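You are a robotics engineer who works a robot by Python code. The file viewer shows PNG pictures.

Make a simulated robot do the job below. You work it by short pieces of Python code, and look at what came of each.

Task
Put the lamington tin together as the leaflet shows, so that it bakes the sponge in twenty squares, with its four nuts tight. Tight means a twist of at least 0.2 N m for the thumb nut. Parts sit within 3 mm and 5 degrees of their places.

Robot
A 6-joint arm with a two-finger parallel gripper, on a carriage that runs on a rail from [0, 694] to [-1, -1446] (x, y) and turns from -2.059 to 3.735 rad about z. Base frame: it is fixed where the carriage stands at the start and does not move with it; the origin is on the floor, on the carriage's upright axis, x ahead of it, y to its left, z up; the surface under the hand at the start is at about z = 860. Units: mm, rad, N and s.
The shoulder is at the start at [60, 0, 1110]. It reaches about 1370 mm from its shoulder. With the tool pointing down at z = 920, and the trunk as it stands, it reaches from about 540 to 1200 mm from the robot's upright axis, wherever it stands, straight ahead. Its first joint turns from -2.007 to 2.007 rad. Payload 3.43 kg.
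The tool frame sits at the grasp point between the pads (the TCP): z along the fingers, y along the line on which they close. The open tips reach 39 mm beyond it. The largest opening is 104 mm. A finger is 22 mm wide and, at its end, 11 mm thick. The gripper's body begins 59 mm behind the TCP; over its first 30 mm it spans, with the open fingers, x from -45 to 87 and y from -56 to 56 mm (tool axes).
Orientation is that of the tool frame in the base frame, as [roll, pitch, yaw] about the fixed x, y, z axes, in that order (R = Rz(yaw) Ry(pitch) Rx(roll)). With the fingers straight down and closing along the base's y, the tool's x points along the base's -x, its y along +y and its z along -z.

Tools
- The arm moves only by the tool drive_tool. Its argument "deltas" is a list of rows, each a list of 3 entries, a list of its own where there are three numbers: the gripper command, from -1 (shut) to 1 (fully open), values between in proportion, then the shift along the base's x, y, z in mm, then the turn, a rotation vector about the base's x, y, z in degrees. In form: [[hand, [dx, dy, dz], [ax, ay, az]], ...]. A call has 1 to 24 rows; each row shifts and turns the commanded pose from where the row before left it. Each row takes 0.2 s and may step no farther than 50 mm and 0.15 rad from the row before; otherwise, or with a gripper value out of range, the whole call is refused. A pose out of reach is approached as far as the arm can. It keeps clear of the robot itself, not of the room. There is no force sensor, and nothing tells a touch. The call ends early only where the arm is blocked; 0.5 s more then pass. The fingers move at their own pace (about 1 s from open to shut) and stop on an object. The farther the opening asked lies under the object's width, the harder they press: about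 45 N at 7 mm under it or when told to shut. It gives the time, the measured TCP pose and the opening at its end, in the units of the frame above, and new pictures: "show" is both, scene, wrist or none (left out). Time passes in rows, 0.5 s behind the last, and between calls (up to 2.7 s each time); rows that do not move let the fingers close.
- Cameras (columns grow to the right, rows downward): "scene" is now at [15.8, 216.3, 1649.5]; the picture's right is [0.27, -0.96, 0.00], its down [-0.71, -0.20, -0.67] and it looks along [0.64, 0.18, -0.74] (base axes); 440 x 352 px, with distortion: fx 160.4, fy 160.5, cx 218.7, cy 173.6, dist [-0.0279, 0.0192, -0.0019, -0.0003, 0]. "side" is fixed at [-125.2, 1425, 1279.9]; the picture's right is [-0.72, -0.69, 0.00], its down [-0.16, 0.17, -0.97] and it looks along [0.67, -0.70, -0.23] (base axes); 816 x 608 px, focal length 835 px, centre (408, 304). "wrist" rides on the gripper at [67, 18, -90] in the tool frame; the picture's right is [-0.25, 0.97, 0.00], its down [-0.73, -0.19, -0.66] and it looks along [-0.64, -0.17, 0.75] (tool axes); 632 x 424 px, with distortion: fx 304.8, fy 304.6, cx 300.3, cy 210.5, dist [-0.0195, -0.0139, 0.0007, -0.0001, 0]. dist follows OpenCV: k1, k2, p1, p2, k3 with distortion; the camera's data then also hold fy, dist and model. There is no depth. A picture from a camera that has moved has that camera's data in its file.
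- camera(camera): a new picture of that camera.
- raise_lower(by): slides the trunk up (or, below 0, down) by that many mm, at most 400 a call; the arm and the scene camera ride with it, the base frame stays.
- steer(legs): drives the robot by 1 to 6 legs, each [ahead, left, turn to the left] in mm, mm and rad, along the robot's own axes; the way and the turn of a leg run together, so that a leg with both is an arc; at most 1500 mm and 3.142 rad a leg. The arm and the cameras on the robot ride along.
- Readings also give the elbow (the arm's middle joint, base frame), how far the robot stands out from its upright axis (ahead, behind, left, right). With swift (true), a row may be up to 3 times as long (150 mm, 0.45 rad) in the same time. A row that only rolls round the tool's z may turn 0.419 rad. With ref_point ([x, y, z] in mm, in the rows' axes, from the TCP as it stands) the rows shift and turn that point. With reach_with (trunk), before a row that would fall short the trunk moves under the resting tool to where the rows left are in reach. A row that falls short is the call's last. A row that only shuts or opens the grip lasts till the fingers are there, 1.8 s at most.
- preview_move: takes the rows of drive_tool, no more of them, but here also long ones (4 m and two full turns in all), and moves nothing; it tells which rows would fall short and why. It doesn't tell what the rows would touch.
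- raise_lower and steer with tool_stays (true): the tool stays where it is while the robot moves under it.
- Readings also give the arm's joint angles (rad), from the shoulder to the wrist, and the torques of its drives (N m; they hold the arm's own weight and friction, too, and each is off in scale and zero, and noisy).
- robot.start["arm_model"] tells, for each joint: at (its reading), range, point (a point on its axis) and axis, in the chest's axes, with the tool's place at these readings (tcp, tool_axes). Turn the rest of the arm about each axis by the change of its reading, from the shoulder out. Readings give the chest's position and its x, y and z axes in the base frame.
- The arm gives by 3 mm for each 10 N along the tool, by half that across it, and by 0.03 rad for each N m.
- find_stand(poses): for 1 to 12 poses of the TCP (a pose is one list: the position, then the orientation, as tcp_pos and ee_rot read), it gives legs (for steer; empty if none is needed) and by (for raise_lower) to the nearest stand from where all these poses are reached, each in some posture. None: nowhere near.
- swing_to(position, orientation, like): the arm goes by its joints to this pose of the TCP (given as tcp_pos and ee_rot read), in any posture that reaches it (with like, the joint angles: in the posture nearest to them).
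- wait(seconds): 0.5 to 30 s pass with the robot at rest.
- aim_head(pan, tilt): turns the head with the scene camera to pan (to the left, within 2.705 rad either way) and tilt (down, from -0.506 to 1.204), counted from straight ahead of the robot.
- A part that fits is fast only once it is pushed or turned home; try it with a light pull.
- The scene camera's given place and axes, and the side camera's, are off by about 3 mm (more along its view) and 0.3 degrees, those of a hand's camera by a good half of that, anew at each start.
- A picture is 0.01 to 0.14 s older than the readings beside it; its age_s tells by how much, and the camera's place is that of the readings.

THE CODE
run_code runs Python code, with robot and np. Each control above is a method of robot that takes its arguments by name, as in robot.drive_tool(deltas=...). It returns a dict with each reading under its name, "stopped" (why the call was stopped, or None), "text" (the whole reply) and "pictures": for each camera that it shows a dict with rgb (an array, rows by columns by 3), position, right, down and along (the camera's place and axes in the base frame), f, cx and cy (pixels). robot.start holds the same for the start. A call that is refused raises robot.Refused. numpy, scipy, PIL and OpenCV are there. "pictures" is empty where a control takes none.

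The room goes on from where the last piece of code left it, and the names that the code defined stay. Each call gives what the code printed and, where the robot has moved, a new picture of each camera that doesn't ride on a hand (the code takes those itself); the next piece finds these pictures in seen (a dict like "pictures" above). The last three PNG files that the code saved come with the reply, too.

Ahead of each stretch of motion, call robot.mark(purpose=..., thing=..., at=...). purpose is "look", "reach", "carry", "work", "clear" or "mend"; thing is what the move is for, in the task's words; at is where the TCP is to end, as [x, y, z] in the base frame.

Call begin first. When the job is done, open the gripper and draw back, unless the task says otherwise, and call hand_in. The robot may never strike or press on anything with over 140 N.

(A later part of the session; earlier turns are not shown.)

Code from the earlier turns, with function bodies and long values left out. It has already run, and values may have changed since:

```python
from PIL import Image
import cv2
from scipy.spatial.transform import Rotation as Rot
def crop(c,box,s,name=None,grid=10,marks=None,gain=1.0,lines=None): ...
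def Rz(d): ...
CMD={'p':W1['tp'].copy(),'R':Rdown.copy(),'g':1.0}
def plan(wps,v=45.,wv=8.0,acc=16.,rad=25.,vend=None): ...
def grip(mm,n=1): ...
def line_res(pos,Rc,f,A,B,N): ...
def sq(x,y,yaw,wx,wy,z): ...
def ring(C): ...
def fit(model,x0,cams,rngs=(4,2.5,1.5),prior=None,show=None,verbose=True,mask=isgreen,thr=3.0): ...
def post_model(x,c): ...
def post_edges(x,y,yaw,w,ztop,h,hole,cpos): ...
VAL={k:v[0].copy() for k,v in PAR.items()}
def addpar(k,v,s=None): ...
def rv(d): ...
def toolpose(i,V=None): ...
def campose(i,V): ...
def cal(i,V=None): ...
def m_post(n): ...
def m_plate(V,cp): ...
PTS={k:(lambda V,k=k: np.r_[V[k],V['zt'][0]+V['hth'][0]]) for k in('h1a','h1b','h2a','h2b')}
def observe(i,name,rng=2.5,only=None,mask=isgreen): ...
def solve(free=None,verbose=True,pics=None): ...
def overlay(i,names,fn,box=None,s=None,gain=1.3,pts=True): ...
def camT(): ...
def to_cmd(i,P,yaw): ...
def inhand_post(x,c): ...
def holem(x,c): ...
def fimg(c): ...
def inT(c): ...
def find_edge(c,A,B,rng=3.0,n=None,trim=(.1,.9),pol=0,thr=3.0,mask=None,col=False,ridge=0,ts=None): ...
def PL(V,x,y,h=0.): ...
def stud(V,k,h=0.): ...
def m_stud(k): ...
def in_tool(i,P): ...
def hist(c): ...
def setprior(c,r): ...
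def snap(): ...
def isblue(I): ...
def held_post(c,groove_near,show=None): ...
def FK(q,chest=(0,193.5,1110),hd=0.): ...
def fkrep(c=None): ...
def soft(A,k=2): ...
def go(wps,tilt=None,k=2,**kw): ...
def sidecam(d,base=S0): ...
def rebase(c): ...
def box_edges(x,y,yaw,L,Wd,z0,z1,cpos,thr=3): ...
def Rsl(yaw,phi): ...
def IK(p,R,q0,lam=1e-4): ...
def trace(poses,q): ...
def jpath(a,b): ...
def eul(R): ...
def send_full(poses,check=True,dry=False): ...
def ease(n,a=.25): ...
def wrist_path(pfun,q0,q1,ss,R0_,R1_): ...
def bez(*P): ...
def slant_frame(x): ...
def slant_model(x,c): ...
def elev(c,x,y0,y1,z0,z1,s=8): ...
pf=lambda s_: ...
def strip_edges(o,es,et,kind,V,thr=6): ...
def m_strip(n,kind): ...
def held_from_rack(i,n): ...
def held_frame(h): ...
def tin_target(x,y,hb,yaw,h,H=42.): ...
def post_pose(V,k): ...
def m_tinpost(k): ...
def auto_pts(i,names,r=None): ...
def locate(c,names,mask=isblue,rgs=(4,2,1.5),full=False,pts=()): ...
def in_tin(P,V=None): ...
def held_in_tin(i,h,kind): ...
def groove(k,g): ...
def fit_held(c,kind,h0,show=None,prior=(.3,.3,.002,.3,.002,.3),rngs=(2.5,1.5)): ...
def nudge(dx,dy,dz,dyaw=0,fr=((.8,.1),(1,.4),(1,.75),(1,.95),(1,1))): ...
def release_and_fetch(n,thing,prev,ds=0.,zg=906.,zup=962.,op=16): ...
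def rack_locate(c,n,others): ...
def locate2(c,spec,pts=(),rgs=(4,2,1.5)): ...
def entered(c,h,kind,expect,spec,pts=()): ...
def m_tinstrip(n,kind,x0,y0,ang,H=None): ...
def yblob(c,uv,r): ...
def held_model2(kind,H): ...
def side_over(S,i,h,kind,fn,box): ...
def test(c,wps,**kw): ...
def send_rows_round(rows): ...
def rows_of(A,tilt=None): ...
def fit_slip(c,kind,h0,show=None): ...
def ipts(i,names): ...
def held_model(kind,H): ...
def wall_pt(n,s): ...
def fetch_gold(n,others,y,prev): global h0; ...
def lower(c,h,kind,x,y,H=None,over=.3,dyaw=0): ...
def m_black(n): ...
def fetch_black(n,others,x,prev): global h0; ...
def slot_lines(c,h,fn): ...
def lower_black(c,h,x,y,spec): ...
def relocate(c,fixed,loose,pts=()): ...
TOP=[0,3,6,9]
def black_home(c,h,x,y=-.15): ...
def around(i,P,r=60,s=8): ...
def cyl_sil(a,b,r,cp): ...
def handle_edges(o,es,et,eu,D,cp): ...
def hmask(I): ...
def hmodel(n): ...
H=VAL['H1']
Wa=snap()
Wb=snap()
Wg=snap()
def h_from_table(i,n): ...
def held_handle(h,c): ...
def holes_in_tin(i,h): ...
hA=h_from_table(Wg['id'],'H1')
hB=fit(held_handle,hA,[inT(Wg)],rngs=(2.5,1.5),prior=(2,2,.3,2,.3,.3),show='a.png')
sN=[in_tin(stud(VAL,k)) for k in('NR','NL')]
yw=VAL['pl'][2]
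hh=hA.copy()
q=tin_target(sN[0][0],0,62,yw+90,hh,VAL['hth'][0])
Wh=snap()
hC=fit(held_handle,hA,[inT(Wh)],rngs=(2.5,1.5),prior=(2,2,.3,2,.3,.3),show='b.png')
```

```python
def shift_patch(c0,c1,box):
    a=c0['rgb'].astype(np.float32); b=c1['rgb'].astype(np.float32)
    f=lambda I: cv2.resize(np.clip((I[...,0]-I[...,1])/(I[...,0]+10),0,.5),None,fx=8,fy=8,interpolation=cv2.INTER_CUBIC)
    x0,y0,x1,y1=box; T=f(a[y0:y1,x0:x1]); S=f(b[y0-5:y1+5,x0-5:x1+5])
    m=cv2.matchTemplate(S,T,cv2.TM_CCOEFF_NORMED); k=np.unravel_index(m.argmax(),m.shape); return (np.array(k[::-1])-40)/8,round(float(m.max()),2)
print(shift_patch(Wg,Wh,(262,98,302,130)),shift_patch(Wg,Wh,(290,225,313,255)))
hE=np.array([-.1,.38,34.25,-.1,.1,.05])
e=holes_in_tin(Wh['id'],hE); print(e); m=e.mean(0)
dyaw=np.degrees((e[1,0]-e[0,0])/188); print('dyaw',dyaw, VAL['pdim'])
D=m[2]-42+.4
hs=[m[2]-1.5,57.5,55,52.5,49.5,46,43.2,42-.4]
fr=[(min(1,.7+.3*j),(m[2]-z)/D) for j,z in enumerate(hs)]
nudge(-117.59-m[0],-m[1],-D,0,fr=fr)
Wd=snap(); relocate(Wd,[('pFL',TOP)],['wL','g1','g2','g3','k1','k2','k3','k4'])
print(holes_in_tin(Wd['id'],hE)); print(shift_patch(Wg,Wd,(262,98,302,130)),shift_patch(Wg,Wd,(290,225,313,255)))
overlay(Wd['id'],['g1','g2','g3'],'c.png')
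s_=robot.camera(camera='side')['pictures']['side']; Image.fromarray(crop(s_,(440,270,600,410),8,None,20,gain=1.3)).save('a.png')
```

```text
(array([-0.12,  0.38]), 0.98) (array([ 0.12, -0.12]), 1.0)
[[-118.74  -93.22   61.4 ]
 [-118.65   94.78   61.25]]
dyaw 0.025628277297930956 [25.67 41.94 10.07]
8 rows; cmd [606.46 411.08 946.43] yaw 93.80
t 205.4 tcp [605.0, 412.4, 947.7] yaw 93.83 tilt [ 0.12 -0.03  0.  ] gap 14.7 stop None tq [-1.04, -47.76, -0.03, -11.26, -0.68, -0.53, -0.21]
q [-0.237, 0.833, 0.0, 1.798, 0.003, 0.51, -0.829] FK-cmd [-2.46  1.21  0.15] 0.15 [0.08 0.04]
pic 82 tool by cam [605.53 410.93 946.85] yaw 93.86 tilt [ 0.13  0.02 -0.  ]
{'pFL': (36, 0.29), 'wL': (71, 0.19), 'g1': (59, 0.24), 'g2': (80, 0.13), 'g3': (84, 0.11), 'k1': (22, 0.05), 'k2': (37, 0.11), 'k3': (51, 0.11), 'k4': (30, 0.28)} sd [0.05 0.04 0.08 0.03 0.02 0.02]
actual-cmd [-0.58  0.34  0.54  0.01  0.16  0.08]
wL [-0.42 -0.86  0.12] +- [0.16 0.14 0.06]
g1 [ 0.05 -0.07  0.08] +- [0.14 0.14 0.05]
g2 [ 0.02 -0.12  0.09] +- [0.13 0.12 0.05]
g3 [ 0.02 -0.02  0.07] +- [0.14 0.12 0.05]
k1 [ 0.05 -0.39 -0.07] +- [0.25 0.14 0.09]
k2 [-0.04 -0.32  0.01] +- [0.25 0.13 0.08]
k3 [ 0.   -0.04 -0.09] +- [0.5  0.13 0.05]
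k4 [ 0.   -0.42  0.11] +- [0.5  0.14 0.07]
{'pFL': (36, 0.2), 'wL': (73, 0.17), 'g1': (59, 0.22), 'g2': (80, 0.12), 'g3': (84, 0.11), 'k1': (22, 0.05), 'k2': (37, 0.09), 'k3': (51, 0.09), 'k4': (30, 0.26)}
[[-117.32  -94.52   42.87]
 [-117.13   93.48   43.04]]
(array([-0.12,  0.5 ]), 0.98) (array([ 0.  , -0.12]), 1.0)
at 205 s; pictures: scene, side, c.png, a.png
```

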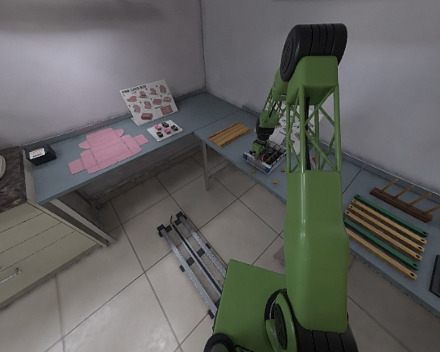

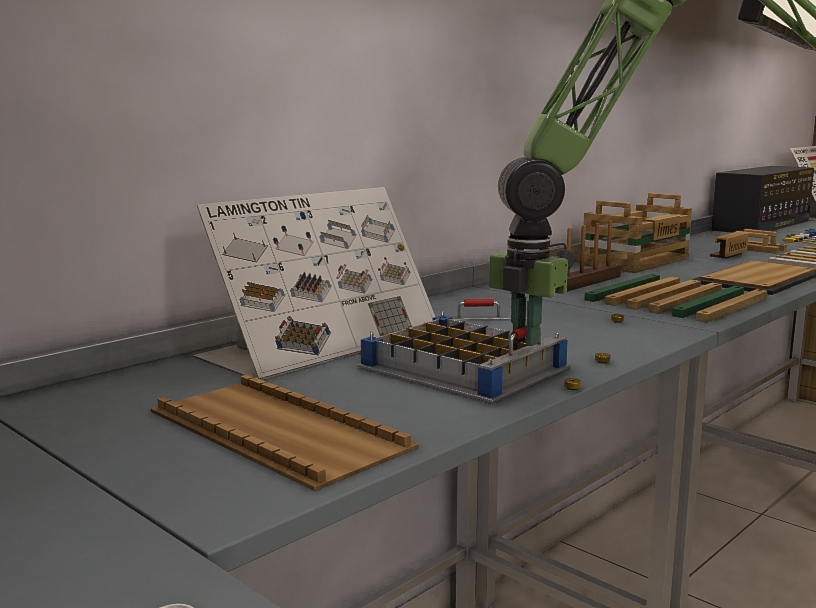

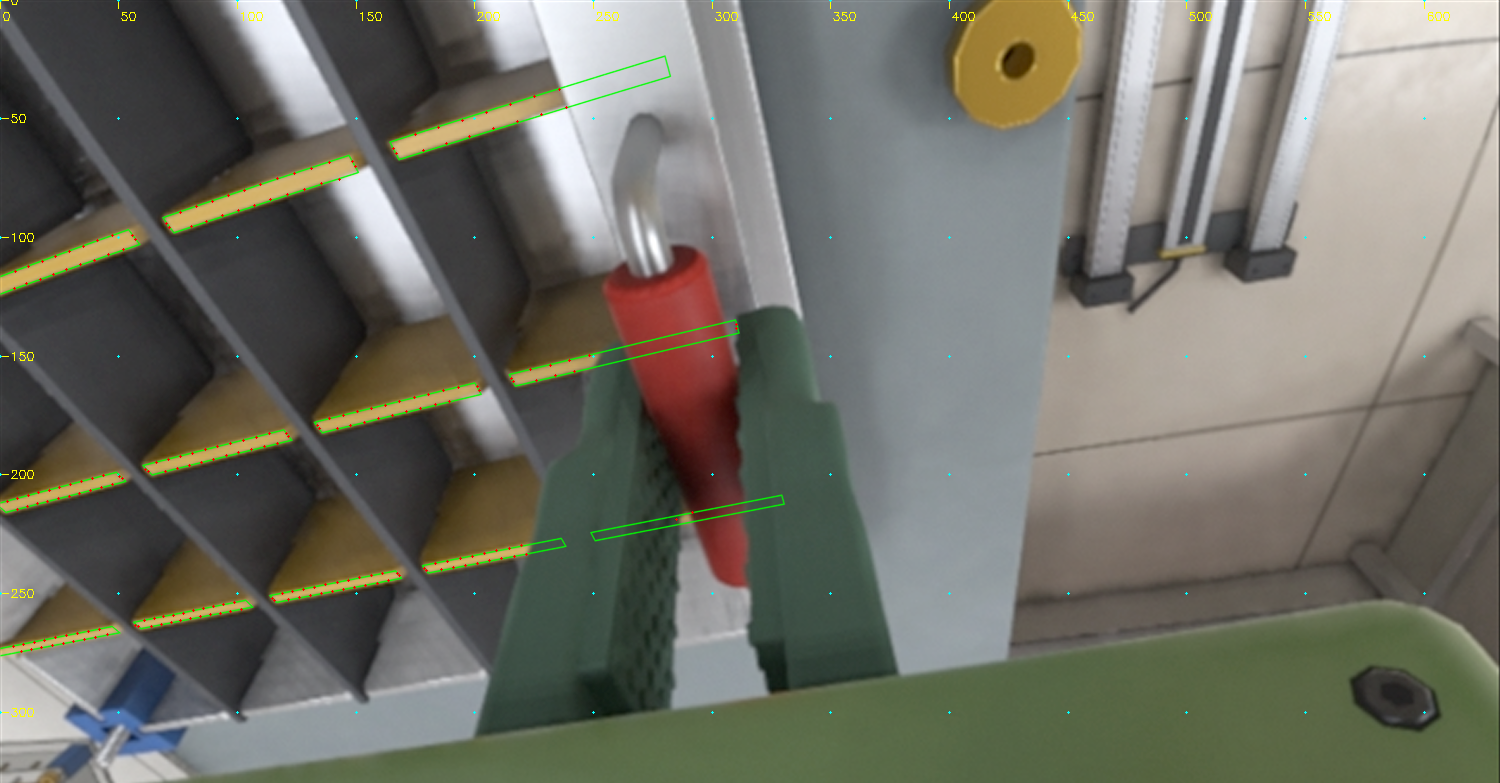

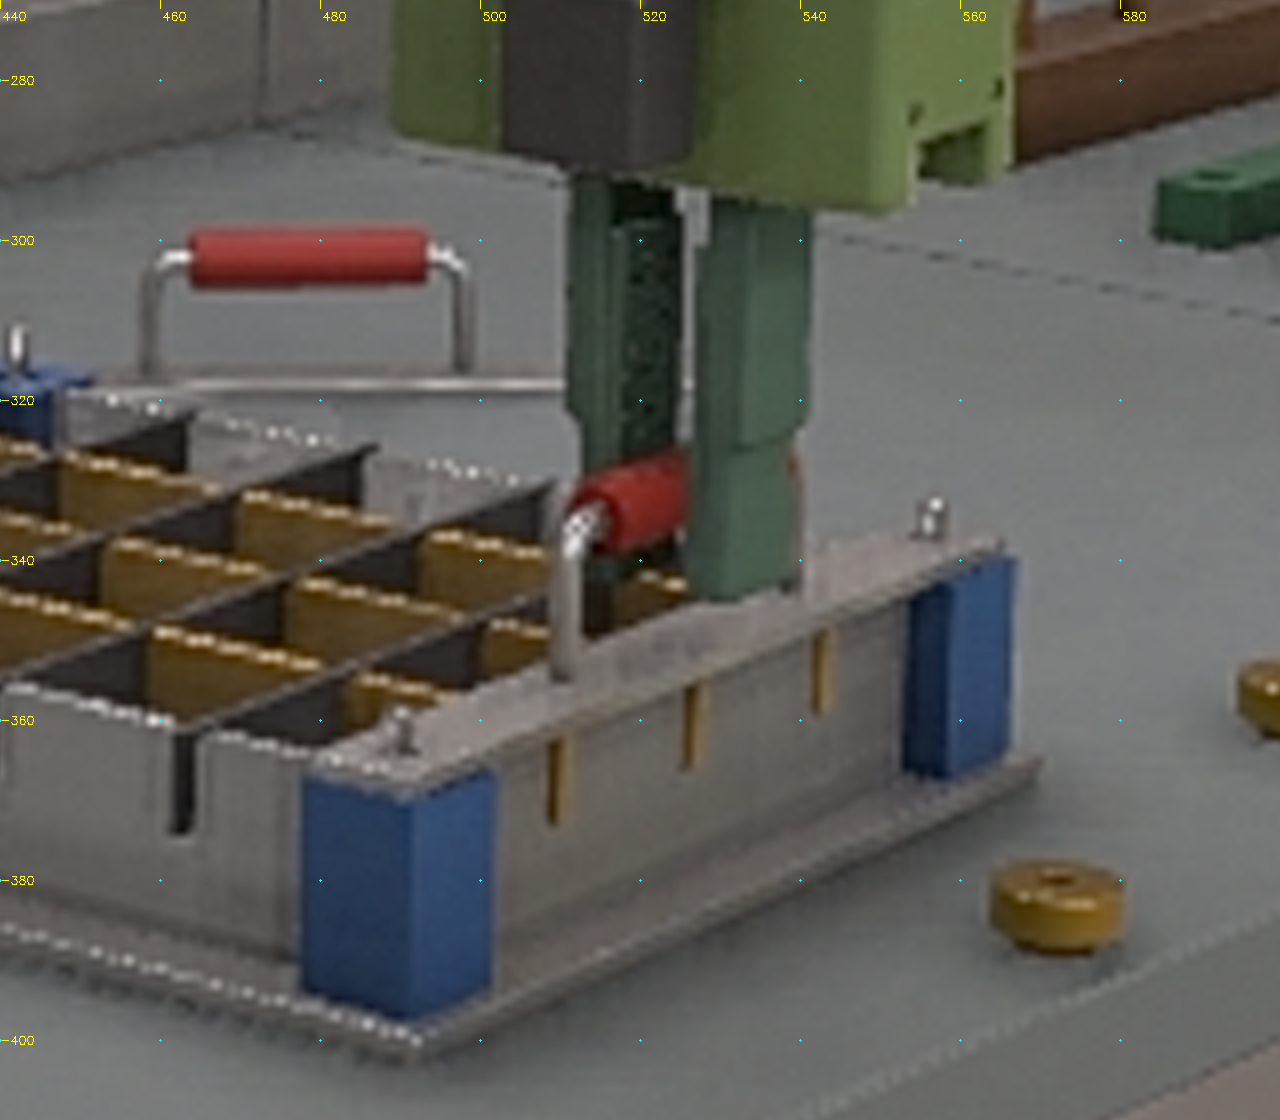

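```python
robot.mark(purpose='clear',thing='handle',at=[CMD['p'][0],CMD['p'][1],996])
grip(28)
Wr=snap()
H=VAL['H2']
robot.mark(purpose='reach',thing='handle',at=[H[0],H[1],898])
go([(CMD['p'][0],CMD['p'][1],1000,CMD['yaw'],30,25),(H[0],H[1],965,H[2],30),(H[0],H[1],928,H[2],30,18)],rad=[18,22])
Wa=snap(); locate2(Wa,['H2'],['h2a'])
overlay(Wa['id'],['H2'],'a.png')
s_=robot.camera(camera='side')['pictures']['side']; Image.fromarray(crop(s_,(440,270,600,410),8,None,20,gain=1.3)).save('b.png')
```

```text
1 rows; cmd [606.46 411.08 946.43] yaw 93.80
t 205.9 tcp [604.7, 412.0, 946.1] yaw 93.83 tilt [ 0.12 -0.03  0.  ] gap 28.5 stop None tq [-1.43, -48.69, -0.4, -11.85, -0.67, -0.35, -0.27]
pic 83 tool by cam [606.35 411.1  946.75] yaw 93.86 tilt [0.3 0.  0. ]
16 rows; cmd [912.24 149.65 928.  ] yaw 46.76
t 209.4 tcp [912.3, 150.3, 926.1] yaw 46.90 tilt [-0.07  0.01 -0.  ] gap 29.6 stop None tq [-1.39, -55.94, -1.58, -13.32, -0.69, -0.43, -0.23]
q [0.215, 0.962, 0.0, 1.491, 0.0, 0.691, -0.459] FK-cmd [-1.83  1.29 -1.73] 0.25 [-0.05  0.13]
pic 84 tool by cam [911.66 150.26 928.25] yaw 46.91 tilt [0.02 0.06 0.  ]
{'H2': (54, 0.09), 'h2a': (2, 0.09)} sd [0.25 0.22 0.29 0.06 0.06 0.04]
actual-cmd [ 0.06  0.32 -0.91  0.13 -0.03  0.03]
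at 209 s; pictures: scene, side, a.png, b.png
```

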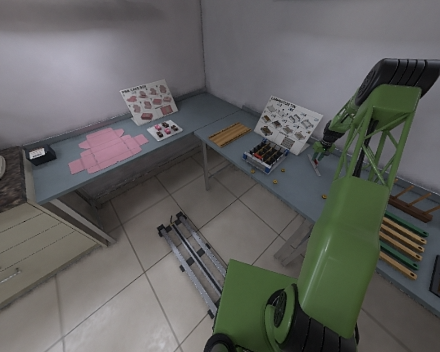

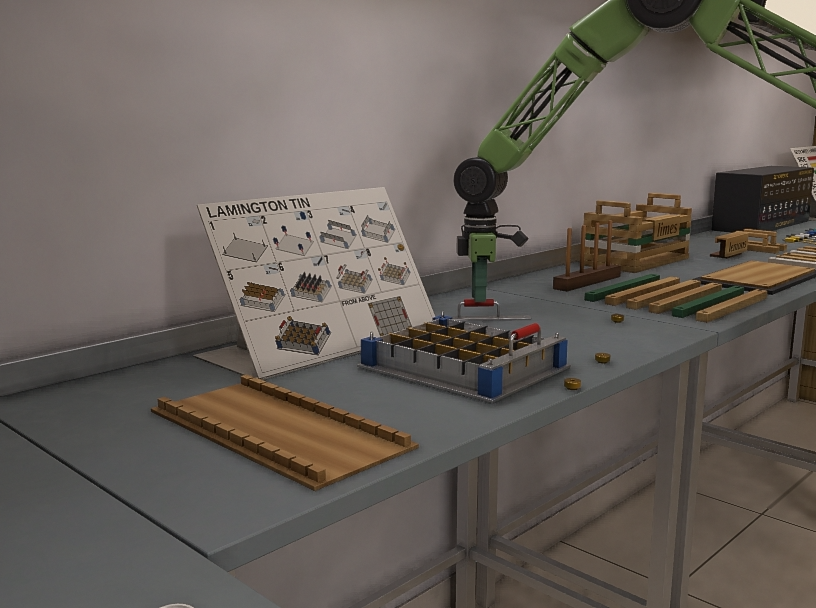

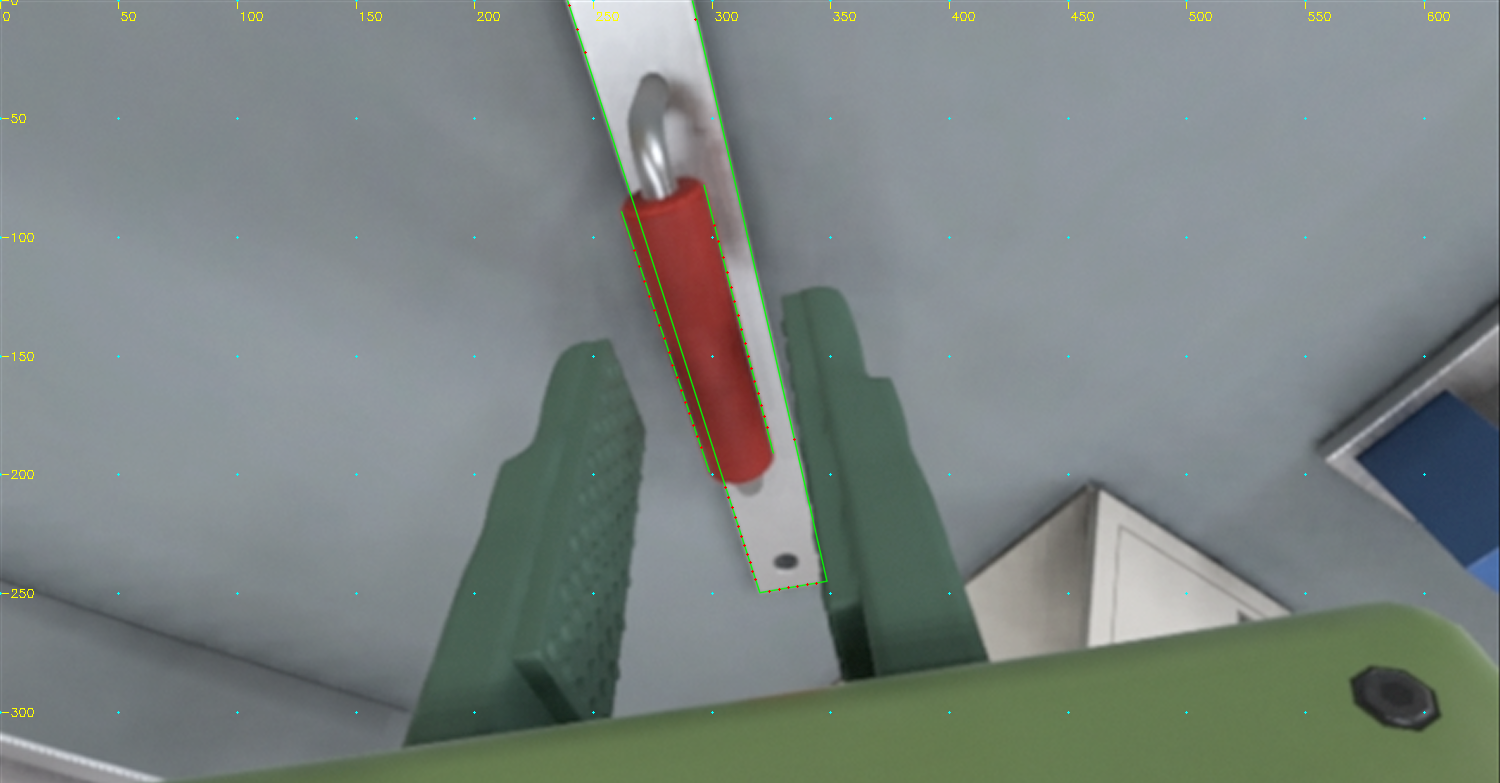

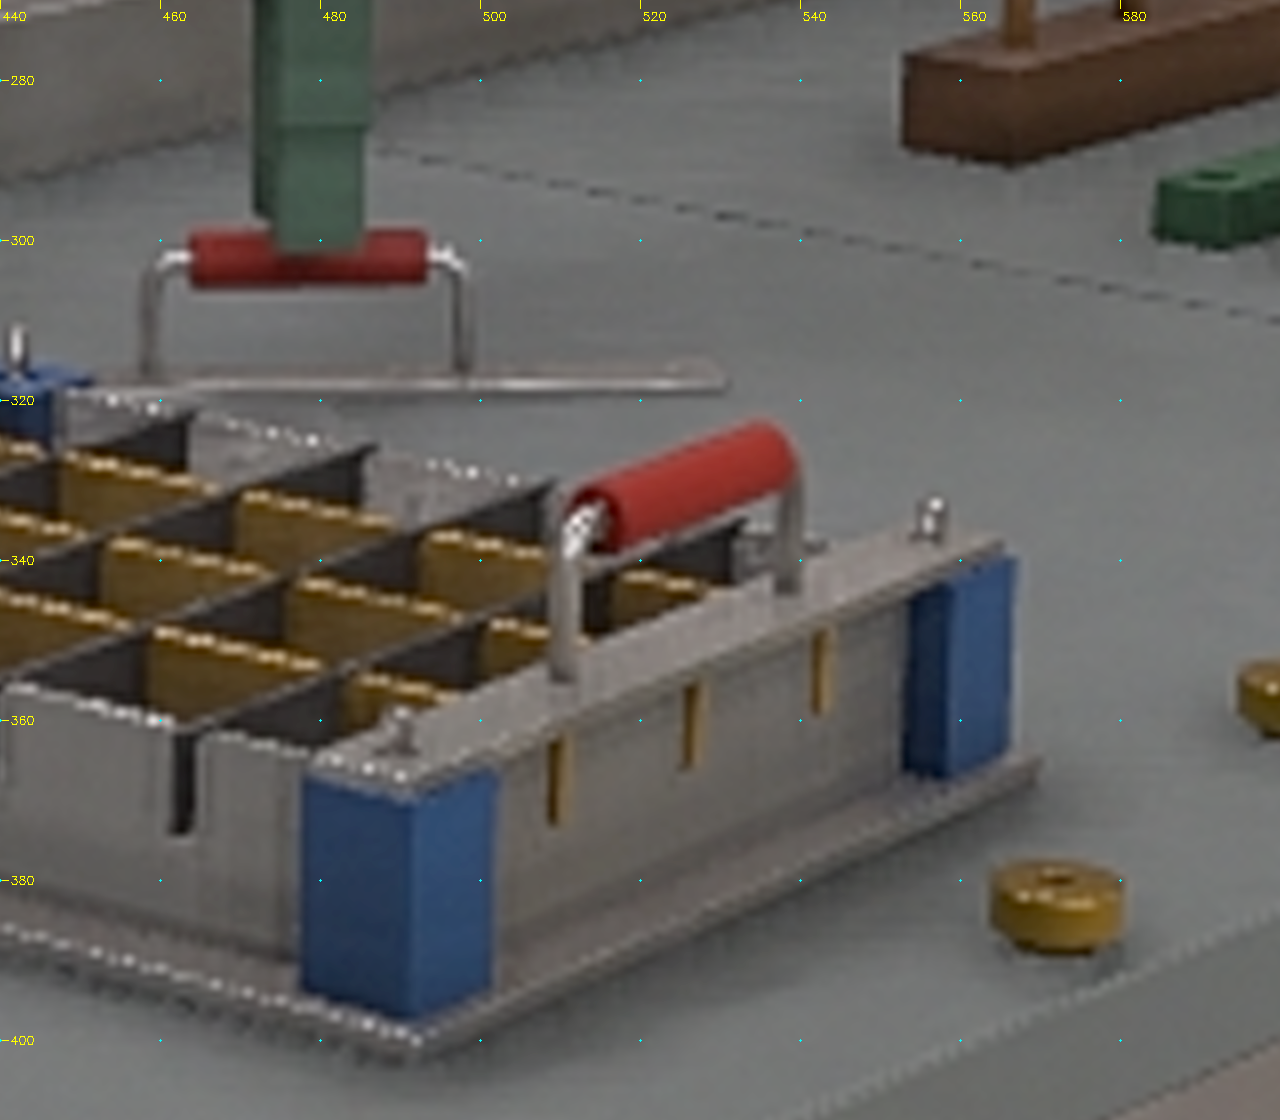

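```python
Wg1=Wg; hA1=hA; hB1=hB; hE1=hE
t_=np.array([-np.sin(np.radians(H[2])),np.cos(np.radians(H[2]))])
q=to_cmd(Wa['id'],[H[0]-.2*t_[0],H[1]-.2*t_[1],898.6],H[2])
go([(q[0],q[1],q[2],q[3],22,16)],k=1)
Wb=snap(); locate2(Wb,['H2'])
grip(0)
Wg=snap(); locate2(Wg,['H2'])
hA=h_from_table(Wg['id'],'H2'); print('from table',hA)
hB=fit(held_handle,hA,[inT(Wg)],rngs=(2.5,1.5),prior=(2,2,.3,2,.3,.3),show='a.png'); print('first was',hA1,hB1)
print(shift_patch(Wg1,Wg,(262,98,302,130)),shift_patch(Wg1,Wg,(290,225,313,255)))
hE=hE1.copy(); hE[[0,2]]+=(hB-hB1)[[0,2]]
hh=hE.copy(); hh[3:]=0
q=tin_target(117.59,0,62,yw+90,hh,VAL['hth'][0]); print(q)
wps=[(CMD['p'][0],CMD['p'][1],988,CMD['yaw'],None,25),(836,178,988,88,None),(q[0],q[1],988,yw+90,None),(q[0],q[1],q[2],yw+90,None,12)]
A=plan(wps,rad=[25,35,14])
def leafx(z): return 914.27+(z-879.18)*(942.92-914.27)/(929.32-879.18)
for a in A:
    e=a[:3]+Rz(a[3])@[106,-11,-38]; e2=a[:3]+Rz(a[3])@[106,11,-38]; print(a[:4].round(0),e.round(0),e2.round(0),'leaflet x',round(leafx(e[2])))
```

```text
4 rows; cmd [912.33 149.19 899.51] yaw 46.63
t 210.6 tcp [911.4, 151.4, 899.7] yaw 46.39 tilt [-0.06  0.01  0.  ] gap 22.5 stop None tq [-0.15, -55.28, -1.92, -13.72, -0.47, -0.48, -0.44]
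q [0.215, 0.991, 0.0, 1.494, 0.0, 0.658, -0.45] FK-cmd [-2.18  1.65 -0.91] -0.14 [-0.03  0.08]
pic 85 tool by cam [911.98 149.73 897.76] yaw 46.48 tilt [0.09 0.1  0.  ]
{'H2': (45, 0.16)} sd [0.27 0.23 0.25 0.06 0.06 0.04]
actual-cmd [-0.58  0.95 -1.09 -0.21  0.    0.07]
1 rows; cmd [912.33 149.19 899.51] yaw 46.63
t 211.4 tcp [911.0, 151.7, 899.4] yaw 46.39 tilt [-0.06  0.01  0.  ] gap 14.6 stop None tq [-0.61, -55.59, -0.77, -14.01, -0.55, -0.49, -0.24]
pic 86 tool by cam [911.6  150.07 897.39] yaw 46.48 tilt [0.11 0.08 0.  ]
{'H2': (16, 0.63)} sd [0.32 0.33 0.34 0.06 0.06 0.05]
actual-cmd [-0.39  1.1  -0.83 -0.17  0.02  0.05]
from table [ 0.24 -0.7  34.99  0.05 -0.02 -0.3 ]
fit [-0.05 -0.53 33.87  1.41 -0.91 -0.36] n 103 med res 0.17
first was [-0.26  0.35 34.3  -0.06  0.2   0.32] [ 0.09  0.49 34.1  -0.44 -0.12  0.08]
(array([-1.38, -0.75]), 0.98) (array([0.25, 0.25]), 1.0)
[840.01 427.41 965.89]
[912. 149. 909.  47.] [993. 219. 871.] [977. 234. 871.] leaflet x 909
[912. 149. 931.  47.] [993. 219. 893.] [977. 234. 893.] leaflet x 922
[912. 149. 955.  47.] [993. 219. 917.] [977. 234. 917.] leaflet x 936
[911. 150. 981.  48.] [990. 221. 943.] [974. 236. 943.] leaflet x 951
[898. 155. 988.  55.] [968. 235. 950.] [950. 247. 950.] leaflet x 955
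[884. 160. 988.  62.] [943. 249. 950.] [923. 259. 950.] leaflet x 955
[870. 165. 988.  70.] [916. 261. 950.] [896. 269. 950.] leaflet x 955
[855. 171. 988.  77.] [889. 272. 950.] [868. 277. 950.] leaflet x 955
[841. 179. 988.  85.] [861. 284. 950.] [839. 286. 950.] leaflet x 955
[837. 220. 988.  89.] [850. 326. 950.] [828. 326. 950.] leaflet x 955
[837. 263. 988.  90.] [848. 369. 950.] [826. 369. 950.] leaflet x 955
[838. 306. 988.  91.] [847. 412. 950.] [825. 412. 950.] leaflet x 955
[839. 349. 988.  92.] [846. 456. 950.] [824. 455. 950.] leaflet x 955
[839. 391. 988.  93.] [845. 498. 950.] [823. 497. 950.] leaflet x 955
[840. 421. 987.  94.] [844. 528. 949.] [822. 526. 949.] leaflet x 954
[840. 427. 974.  94.] [844. 534. 936.] [822. 532. 936.] leaflet x 947
[840. 427. 966.  94.] [844. 534. 928.] [822. 532. 928.] leaflet x 942
at 211 s; pictures: scene, side, a.png
```

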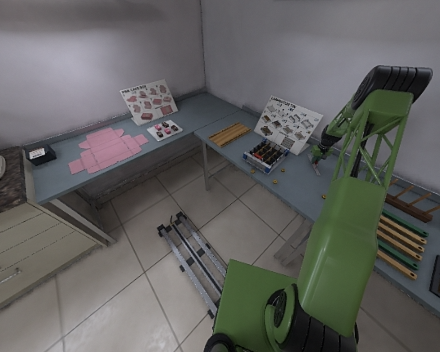

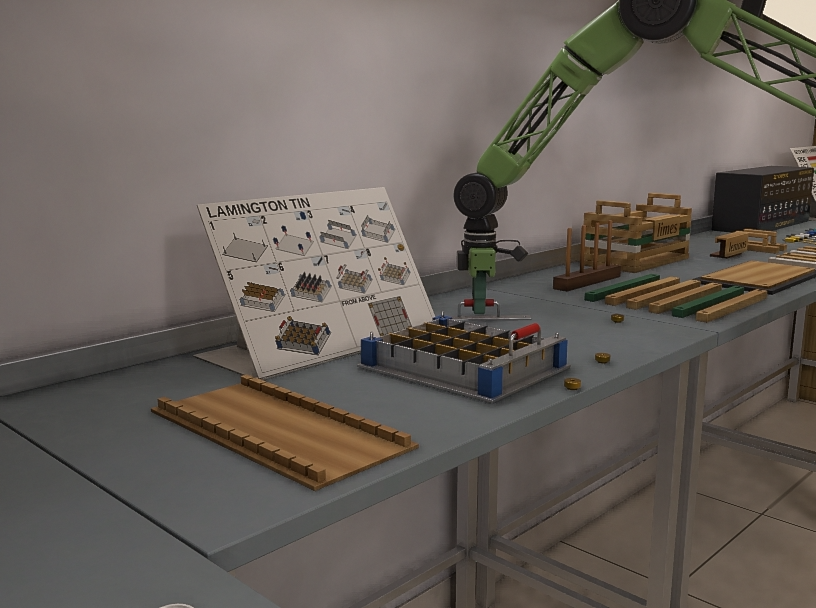

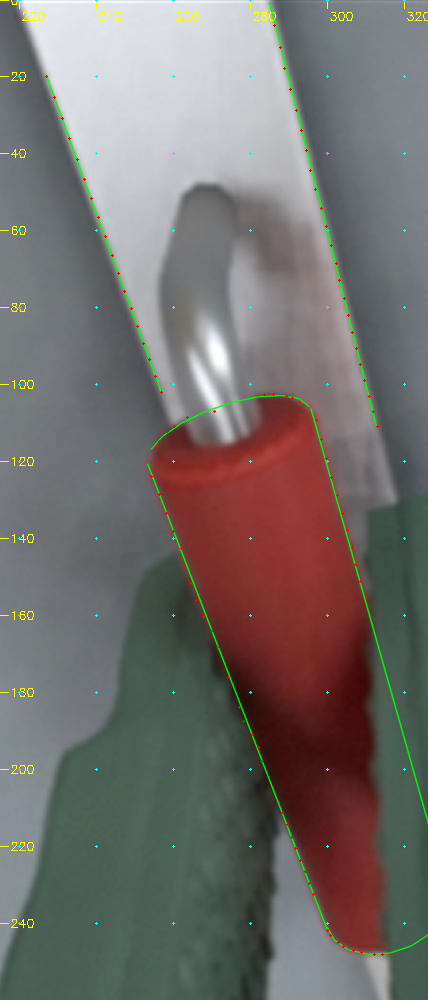

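```python
for k in('h2a','h2b'): PTS.pop(k,None)
hh=np.array([hE[0],-.4,34.2,0,0,0]); q=tin_target(117.59,0,63,yw+90,hh,VAL['hth'][0])
robot.mark(purpose='carry',thing='handle',at=list(q-[0,0,21]))
wps=[(CMD['p'][0],CMD['p'][1],915,CMD['yaw'],None,22),(890,135,988,52,None,30),(832,165,988,88,None),(q[0],q[1],988,yw+90,None),(q[0],q[1],q[2],yw+90,None,12)]
go(wps,rad=[8,25,35,14])
Wh=snap()
relocate(Wh,[('pNL',TOP)],['wL','g1','g2','g3','k1','k2','k3','k4'])
hC=fit(held_handle,hB,[inT(Wh)],rngs=(2.5,1.5),prior=(2,2,.3,2,.3,.3),show='b.png')
print(shift_patch(Wg,Wh,(262,98,302,130)),shift_patch(Wg,Wh,(290,225,313,255)))
print(shift_patch(Wg1,Wh,(262,98,302,130)),shift_patch(Wg1,Wh,(290,225,313,255)))
print(holes_in_tin(Wh['id'],hB),holes_in_tin(Wh['id'],hC))
overlay(Wh['id'],['g1','g2','g3','k1','k2','k3','k4','wL','pNL','pFL'],'c.png')
```

```text
18 rows; cmd [839.23 427.36 967.06] yaw 93.80
t 215.1 tcp [840.0, 427.8, 965.9] yaw 93.88 tilt [ 0.07 -0.2   0.  ] gap 14.6 stop None tq [-0.83, -59.26, -1.71, -16.14, -0.75, -0.69, -0.06]
q [-0.077, 1.007, 0.0, 1.255, -0.002, 0.878, -0.986] FK-cmd [-1.44  1.19  0.41] 0.20 [-0.01 -0.12]
pic 87 tool by cam [838.75 426.96 966.43] yaw 93.91 tilt [ 0.01 -0.1  -0.  ]
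{'wL': (82, 0.15), 'g1': (7, 0.35), 'g2': (71, 0.18), 'g3': (76, 0.22), 'k1': (32, 0.55), 'k2': (38, 0.51), 'k3': (34, 0.29), 'k4': (5, 0.09), 'iBL': (2, 0.21), 'iTL': (2, 0.29)} sd [0.06 0.05 0.06 0.03 0.03 0.02]
actual-cmd [ 0.96  0.45 -0.9   0.07  0.02 -0.16]
wL [ 0.3  -0.59  0.09] +- [0.13 0.13 0.06]
g1 [0.05 0.06 0.14] +- [0.5  0.16 0.09]
g2 [ 0.2  -0.12  0.16] +- [0.13 0.11 0.04]
g3 [ 0.09 -0.11  0.15] +- [0.12 0.11 0.05]
k1 [ 0.17 -0.12 -0.04] +- [0.23 0.12 0.07]
k2 [ 0.08 -0.11  0.05] +- [0.22 0.13 0.06]
k3 [ 0.51  0.11 -0.07] +- [0.22 0.13 0.07]
k4 [ 0.05 -0.23  0.14] +- [0.22 0.19 0.09]
{'wL': (86, 0.09), 'g1': (8, 0.33), 'g2': (71, 0.17), 'g3': (76, 0.1), 'k1': (32, 0.38), 'k2': (38, 0.21), 'k3': (33, 0.15), 'k4': (5, 0.01), 'iBL': (2, 0.07), 'iTL': (2, 0.19)}
fit [ 0.38 -0.34 33.47  1.2  -0.5  -0.31] n 99 med res 0.16
(array([0.38, 0.25]), 1.0) (array([ 0.  , -0.12]), 1.0)
(array([-1. , -0.5]), 0.98) (array([0.25, 0.12]), 1.0)
[[119.72 -93.69  60.89]
 [118.18  94.28  64.03]] [[119.43 -94.15  61.96]
 [118.07  93.84  63.75]]
at 215 s; pictures: scene, side, b.png, c.png
```

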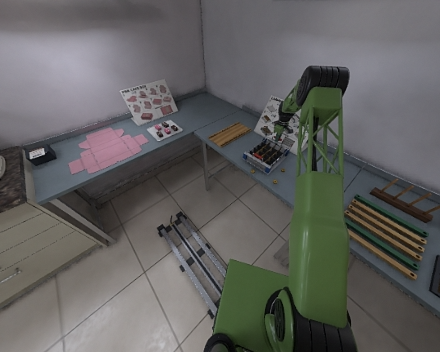

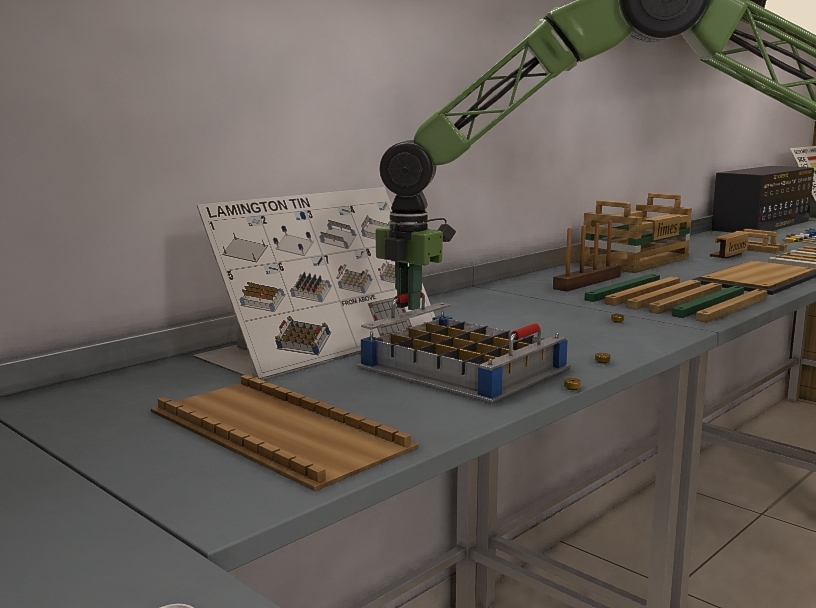

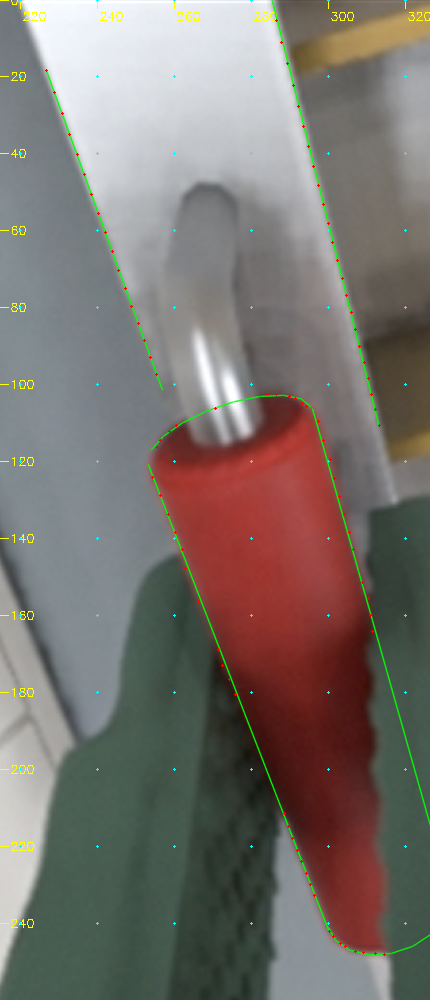

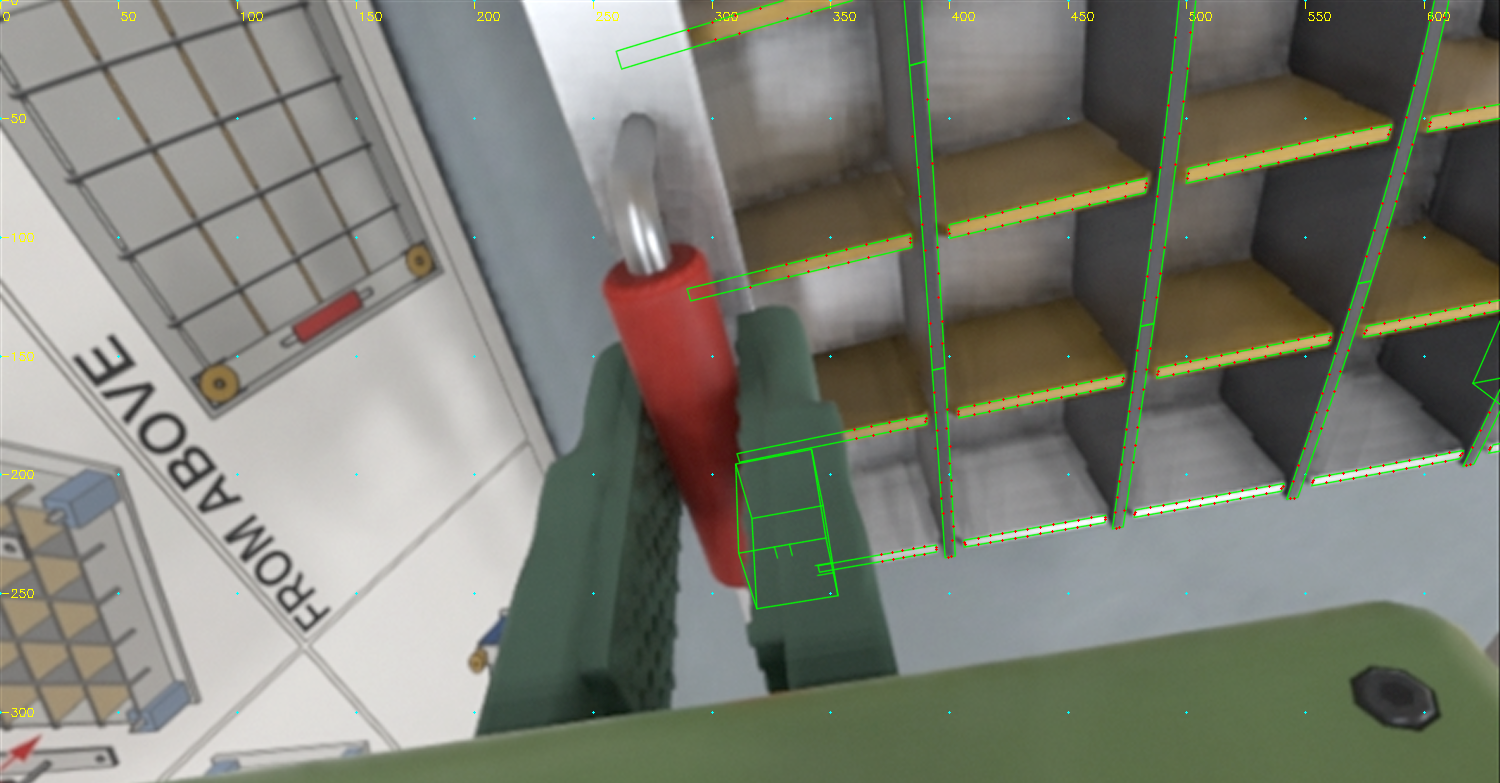

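```python
hE=np.array([.1,-.34,34.0,1.2,0,-.31])
e=holes_in_tin(Wh['id'],hE); print(e); m=e.mean(0)
D=m[2]-42+.2
hs=[m[2]-1.5,57.5,55,52.5,49.5,46,43.2,42-.2]
fr=[(min(1,.7+.3*j),(m[2]-z)/D) for j,z in enumerate(hs)]
nudge(117.59-m[0],-m[1],-D,-.36,fr=fr)
Wd=snap(); relocate(Wd,[],['wL','g2','g3','k1','k2','k3'])
print(holes_in_tin(Wd['id'],hE)); print(shift_patch(Wh,Wd,(262,98,302,130)),shift_patch(Wh,Wd,(290,225,313,255)))
overlay(Wd['id'],['g1','g2','g3'],'c.png')
s_=robot.camera(camera='side')['pictures']['side']; Image.fromarray(crop(s_,(340,260,500,400),8,None,20,gain=1.3)).save('a.png')
```

```text
[[119.44 -93.91  62.25]
 [118.07  94.09  62.41]]
8 rows; cmd [838.08 427.19 946.53] yaw 93.44
t 216.9 tcp [837.9, 428.7, 946.6] yaw 93.54 tilt [-0.04 -0.21  0.  ] gap 14.6 stop None tq [-0.46, -55.46, -0.07, -14.3, -0.2, -0.86, -0.44]
q [-0.079, 1.025, 0.0, 1.264, -0.002, 0.852, -0.977] FK-cmd [-2.67  2.04 -0.33] 0.16 [-0.05 -0.08]
pic 88 tool by cam [837.32 428.64 946.17] yaw 93.57 tilt [ 0.11 -0.14  0.  ]
{'wL': (80, 0.11), 'g2': (60, 0.14), 'g3': (68, 0.12), 'k1': (28, 0.39), 'k2': (37, 0.26), 'k3': (32, 0.23), 'iBL': (2, 0.17), 'iTL': (2, 0.11)} sd [0.04 0.04 0.05 0.03 0.02 0.02]
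actual-cmd [ 0.35  0.86 -0.05  0.08  0.08 -0.16]
wL [ 0.24 -0.65  0.06] +- [0.14 0.14 0.06]
g2 [ 0.14 -0.09  0.18] +- [0.13 0.11 0.05]
g3 [ 0.01 -0.07  0.18] +- [0.13 0.12 0.05]
k1 [ 0.15  0.01 -0.03] +- [0.23 0.12 0.07]
k2 [ 0.09 -0.07  0.06] +- [0.22 0.13 0.06]
k3 [ 0.58  0.19 -0.05] +- [0.22 0.14 0.07]
{'wL': (80, 0.11), 'g2': (60, 0.14), 'g3': (68, 0.12), 'k1': (28, 0.34), 'k2': (37, 0.28), 'k3': (32, 0.22), 'iBL': (2, 0.15), 'iTL': (2, 0.11)}
[[116.95 -93.53  42.58]
 [116.84  94.47  42.73]]
(array([0., 0.]), 1.0) (array([0., 0.]), 1.0)
at 217 s; pictures: scene, side, c.png, a.png
```

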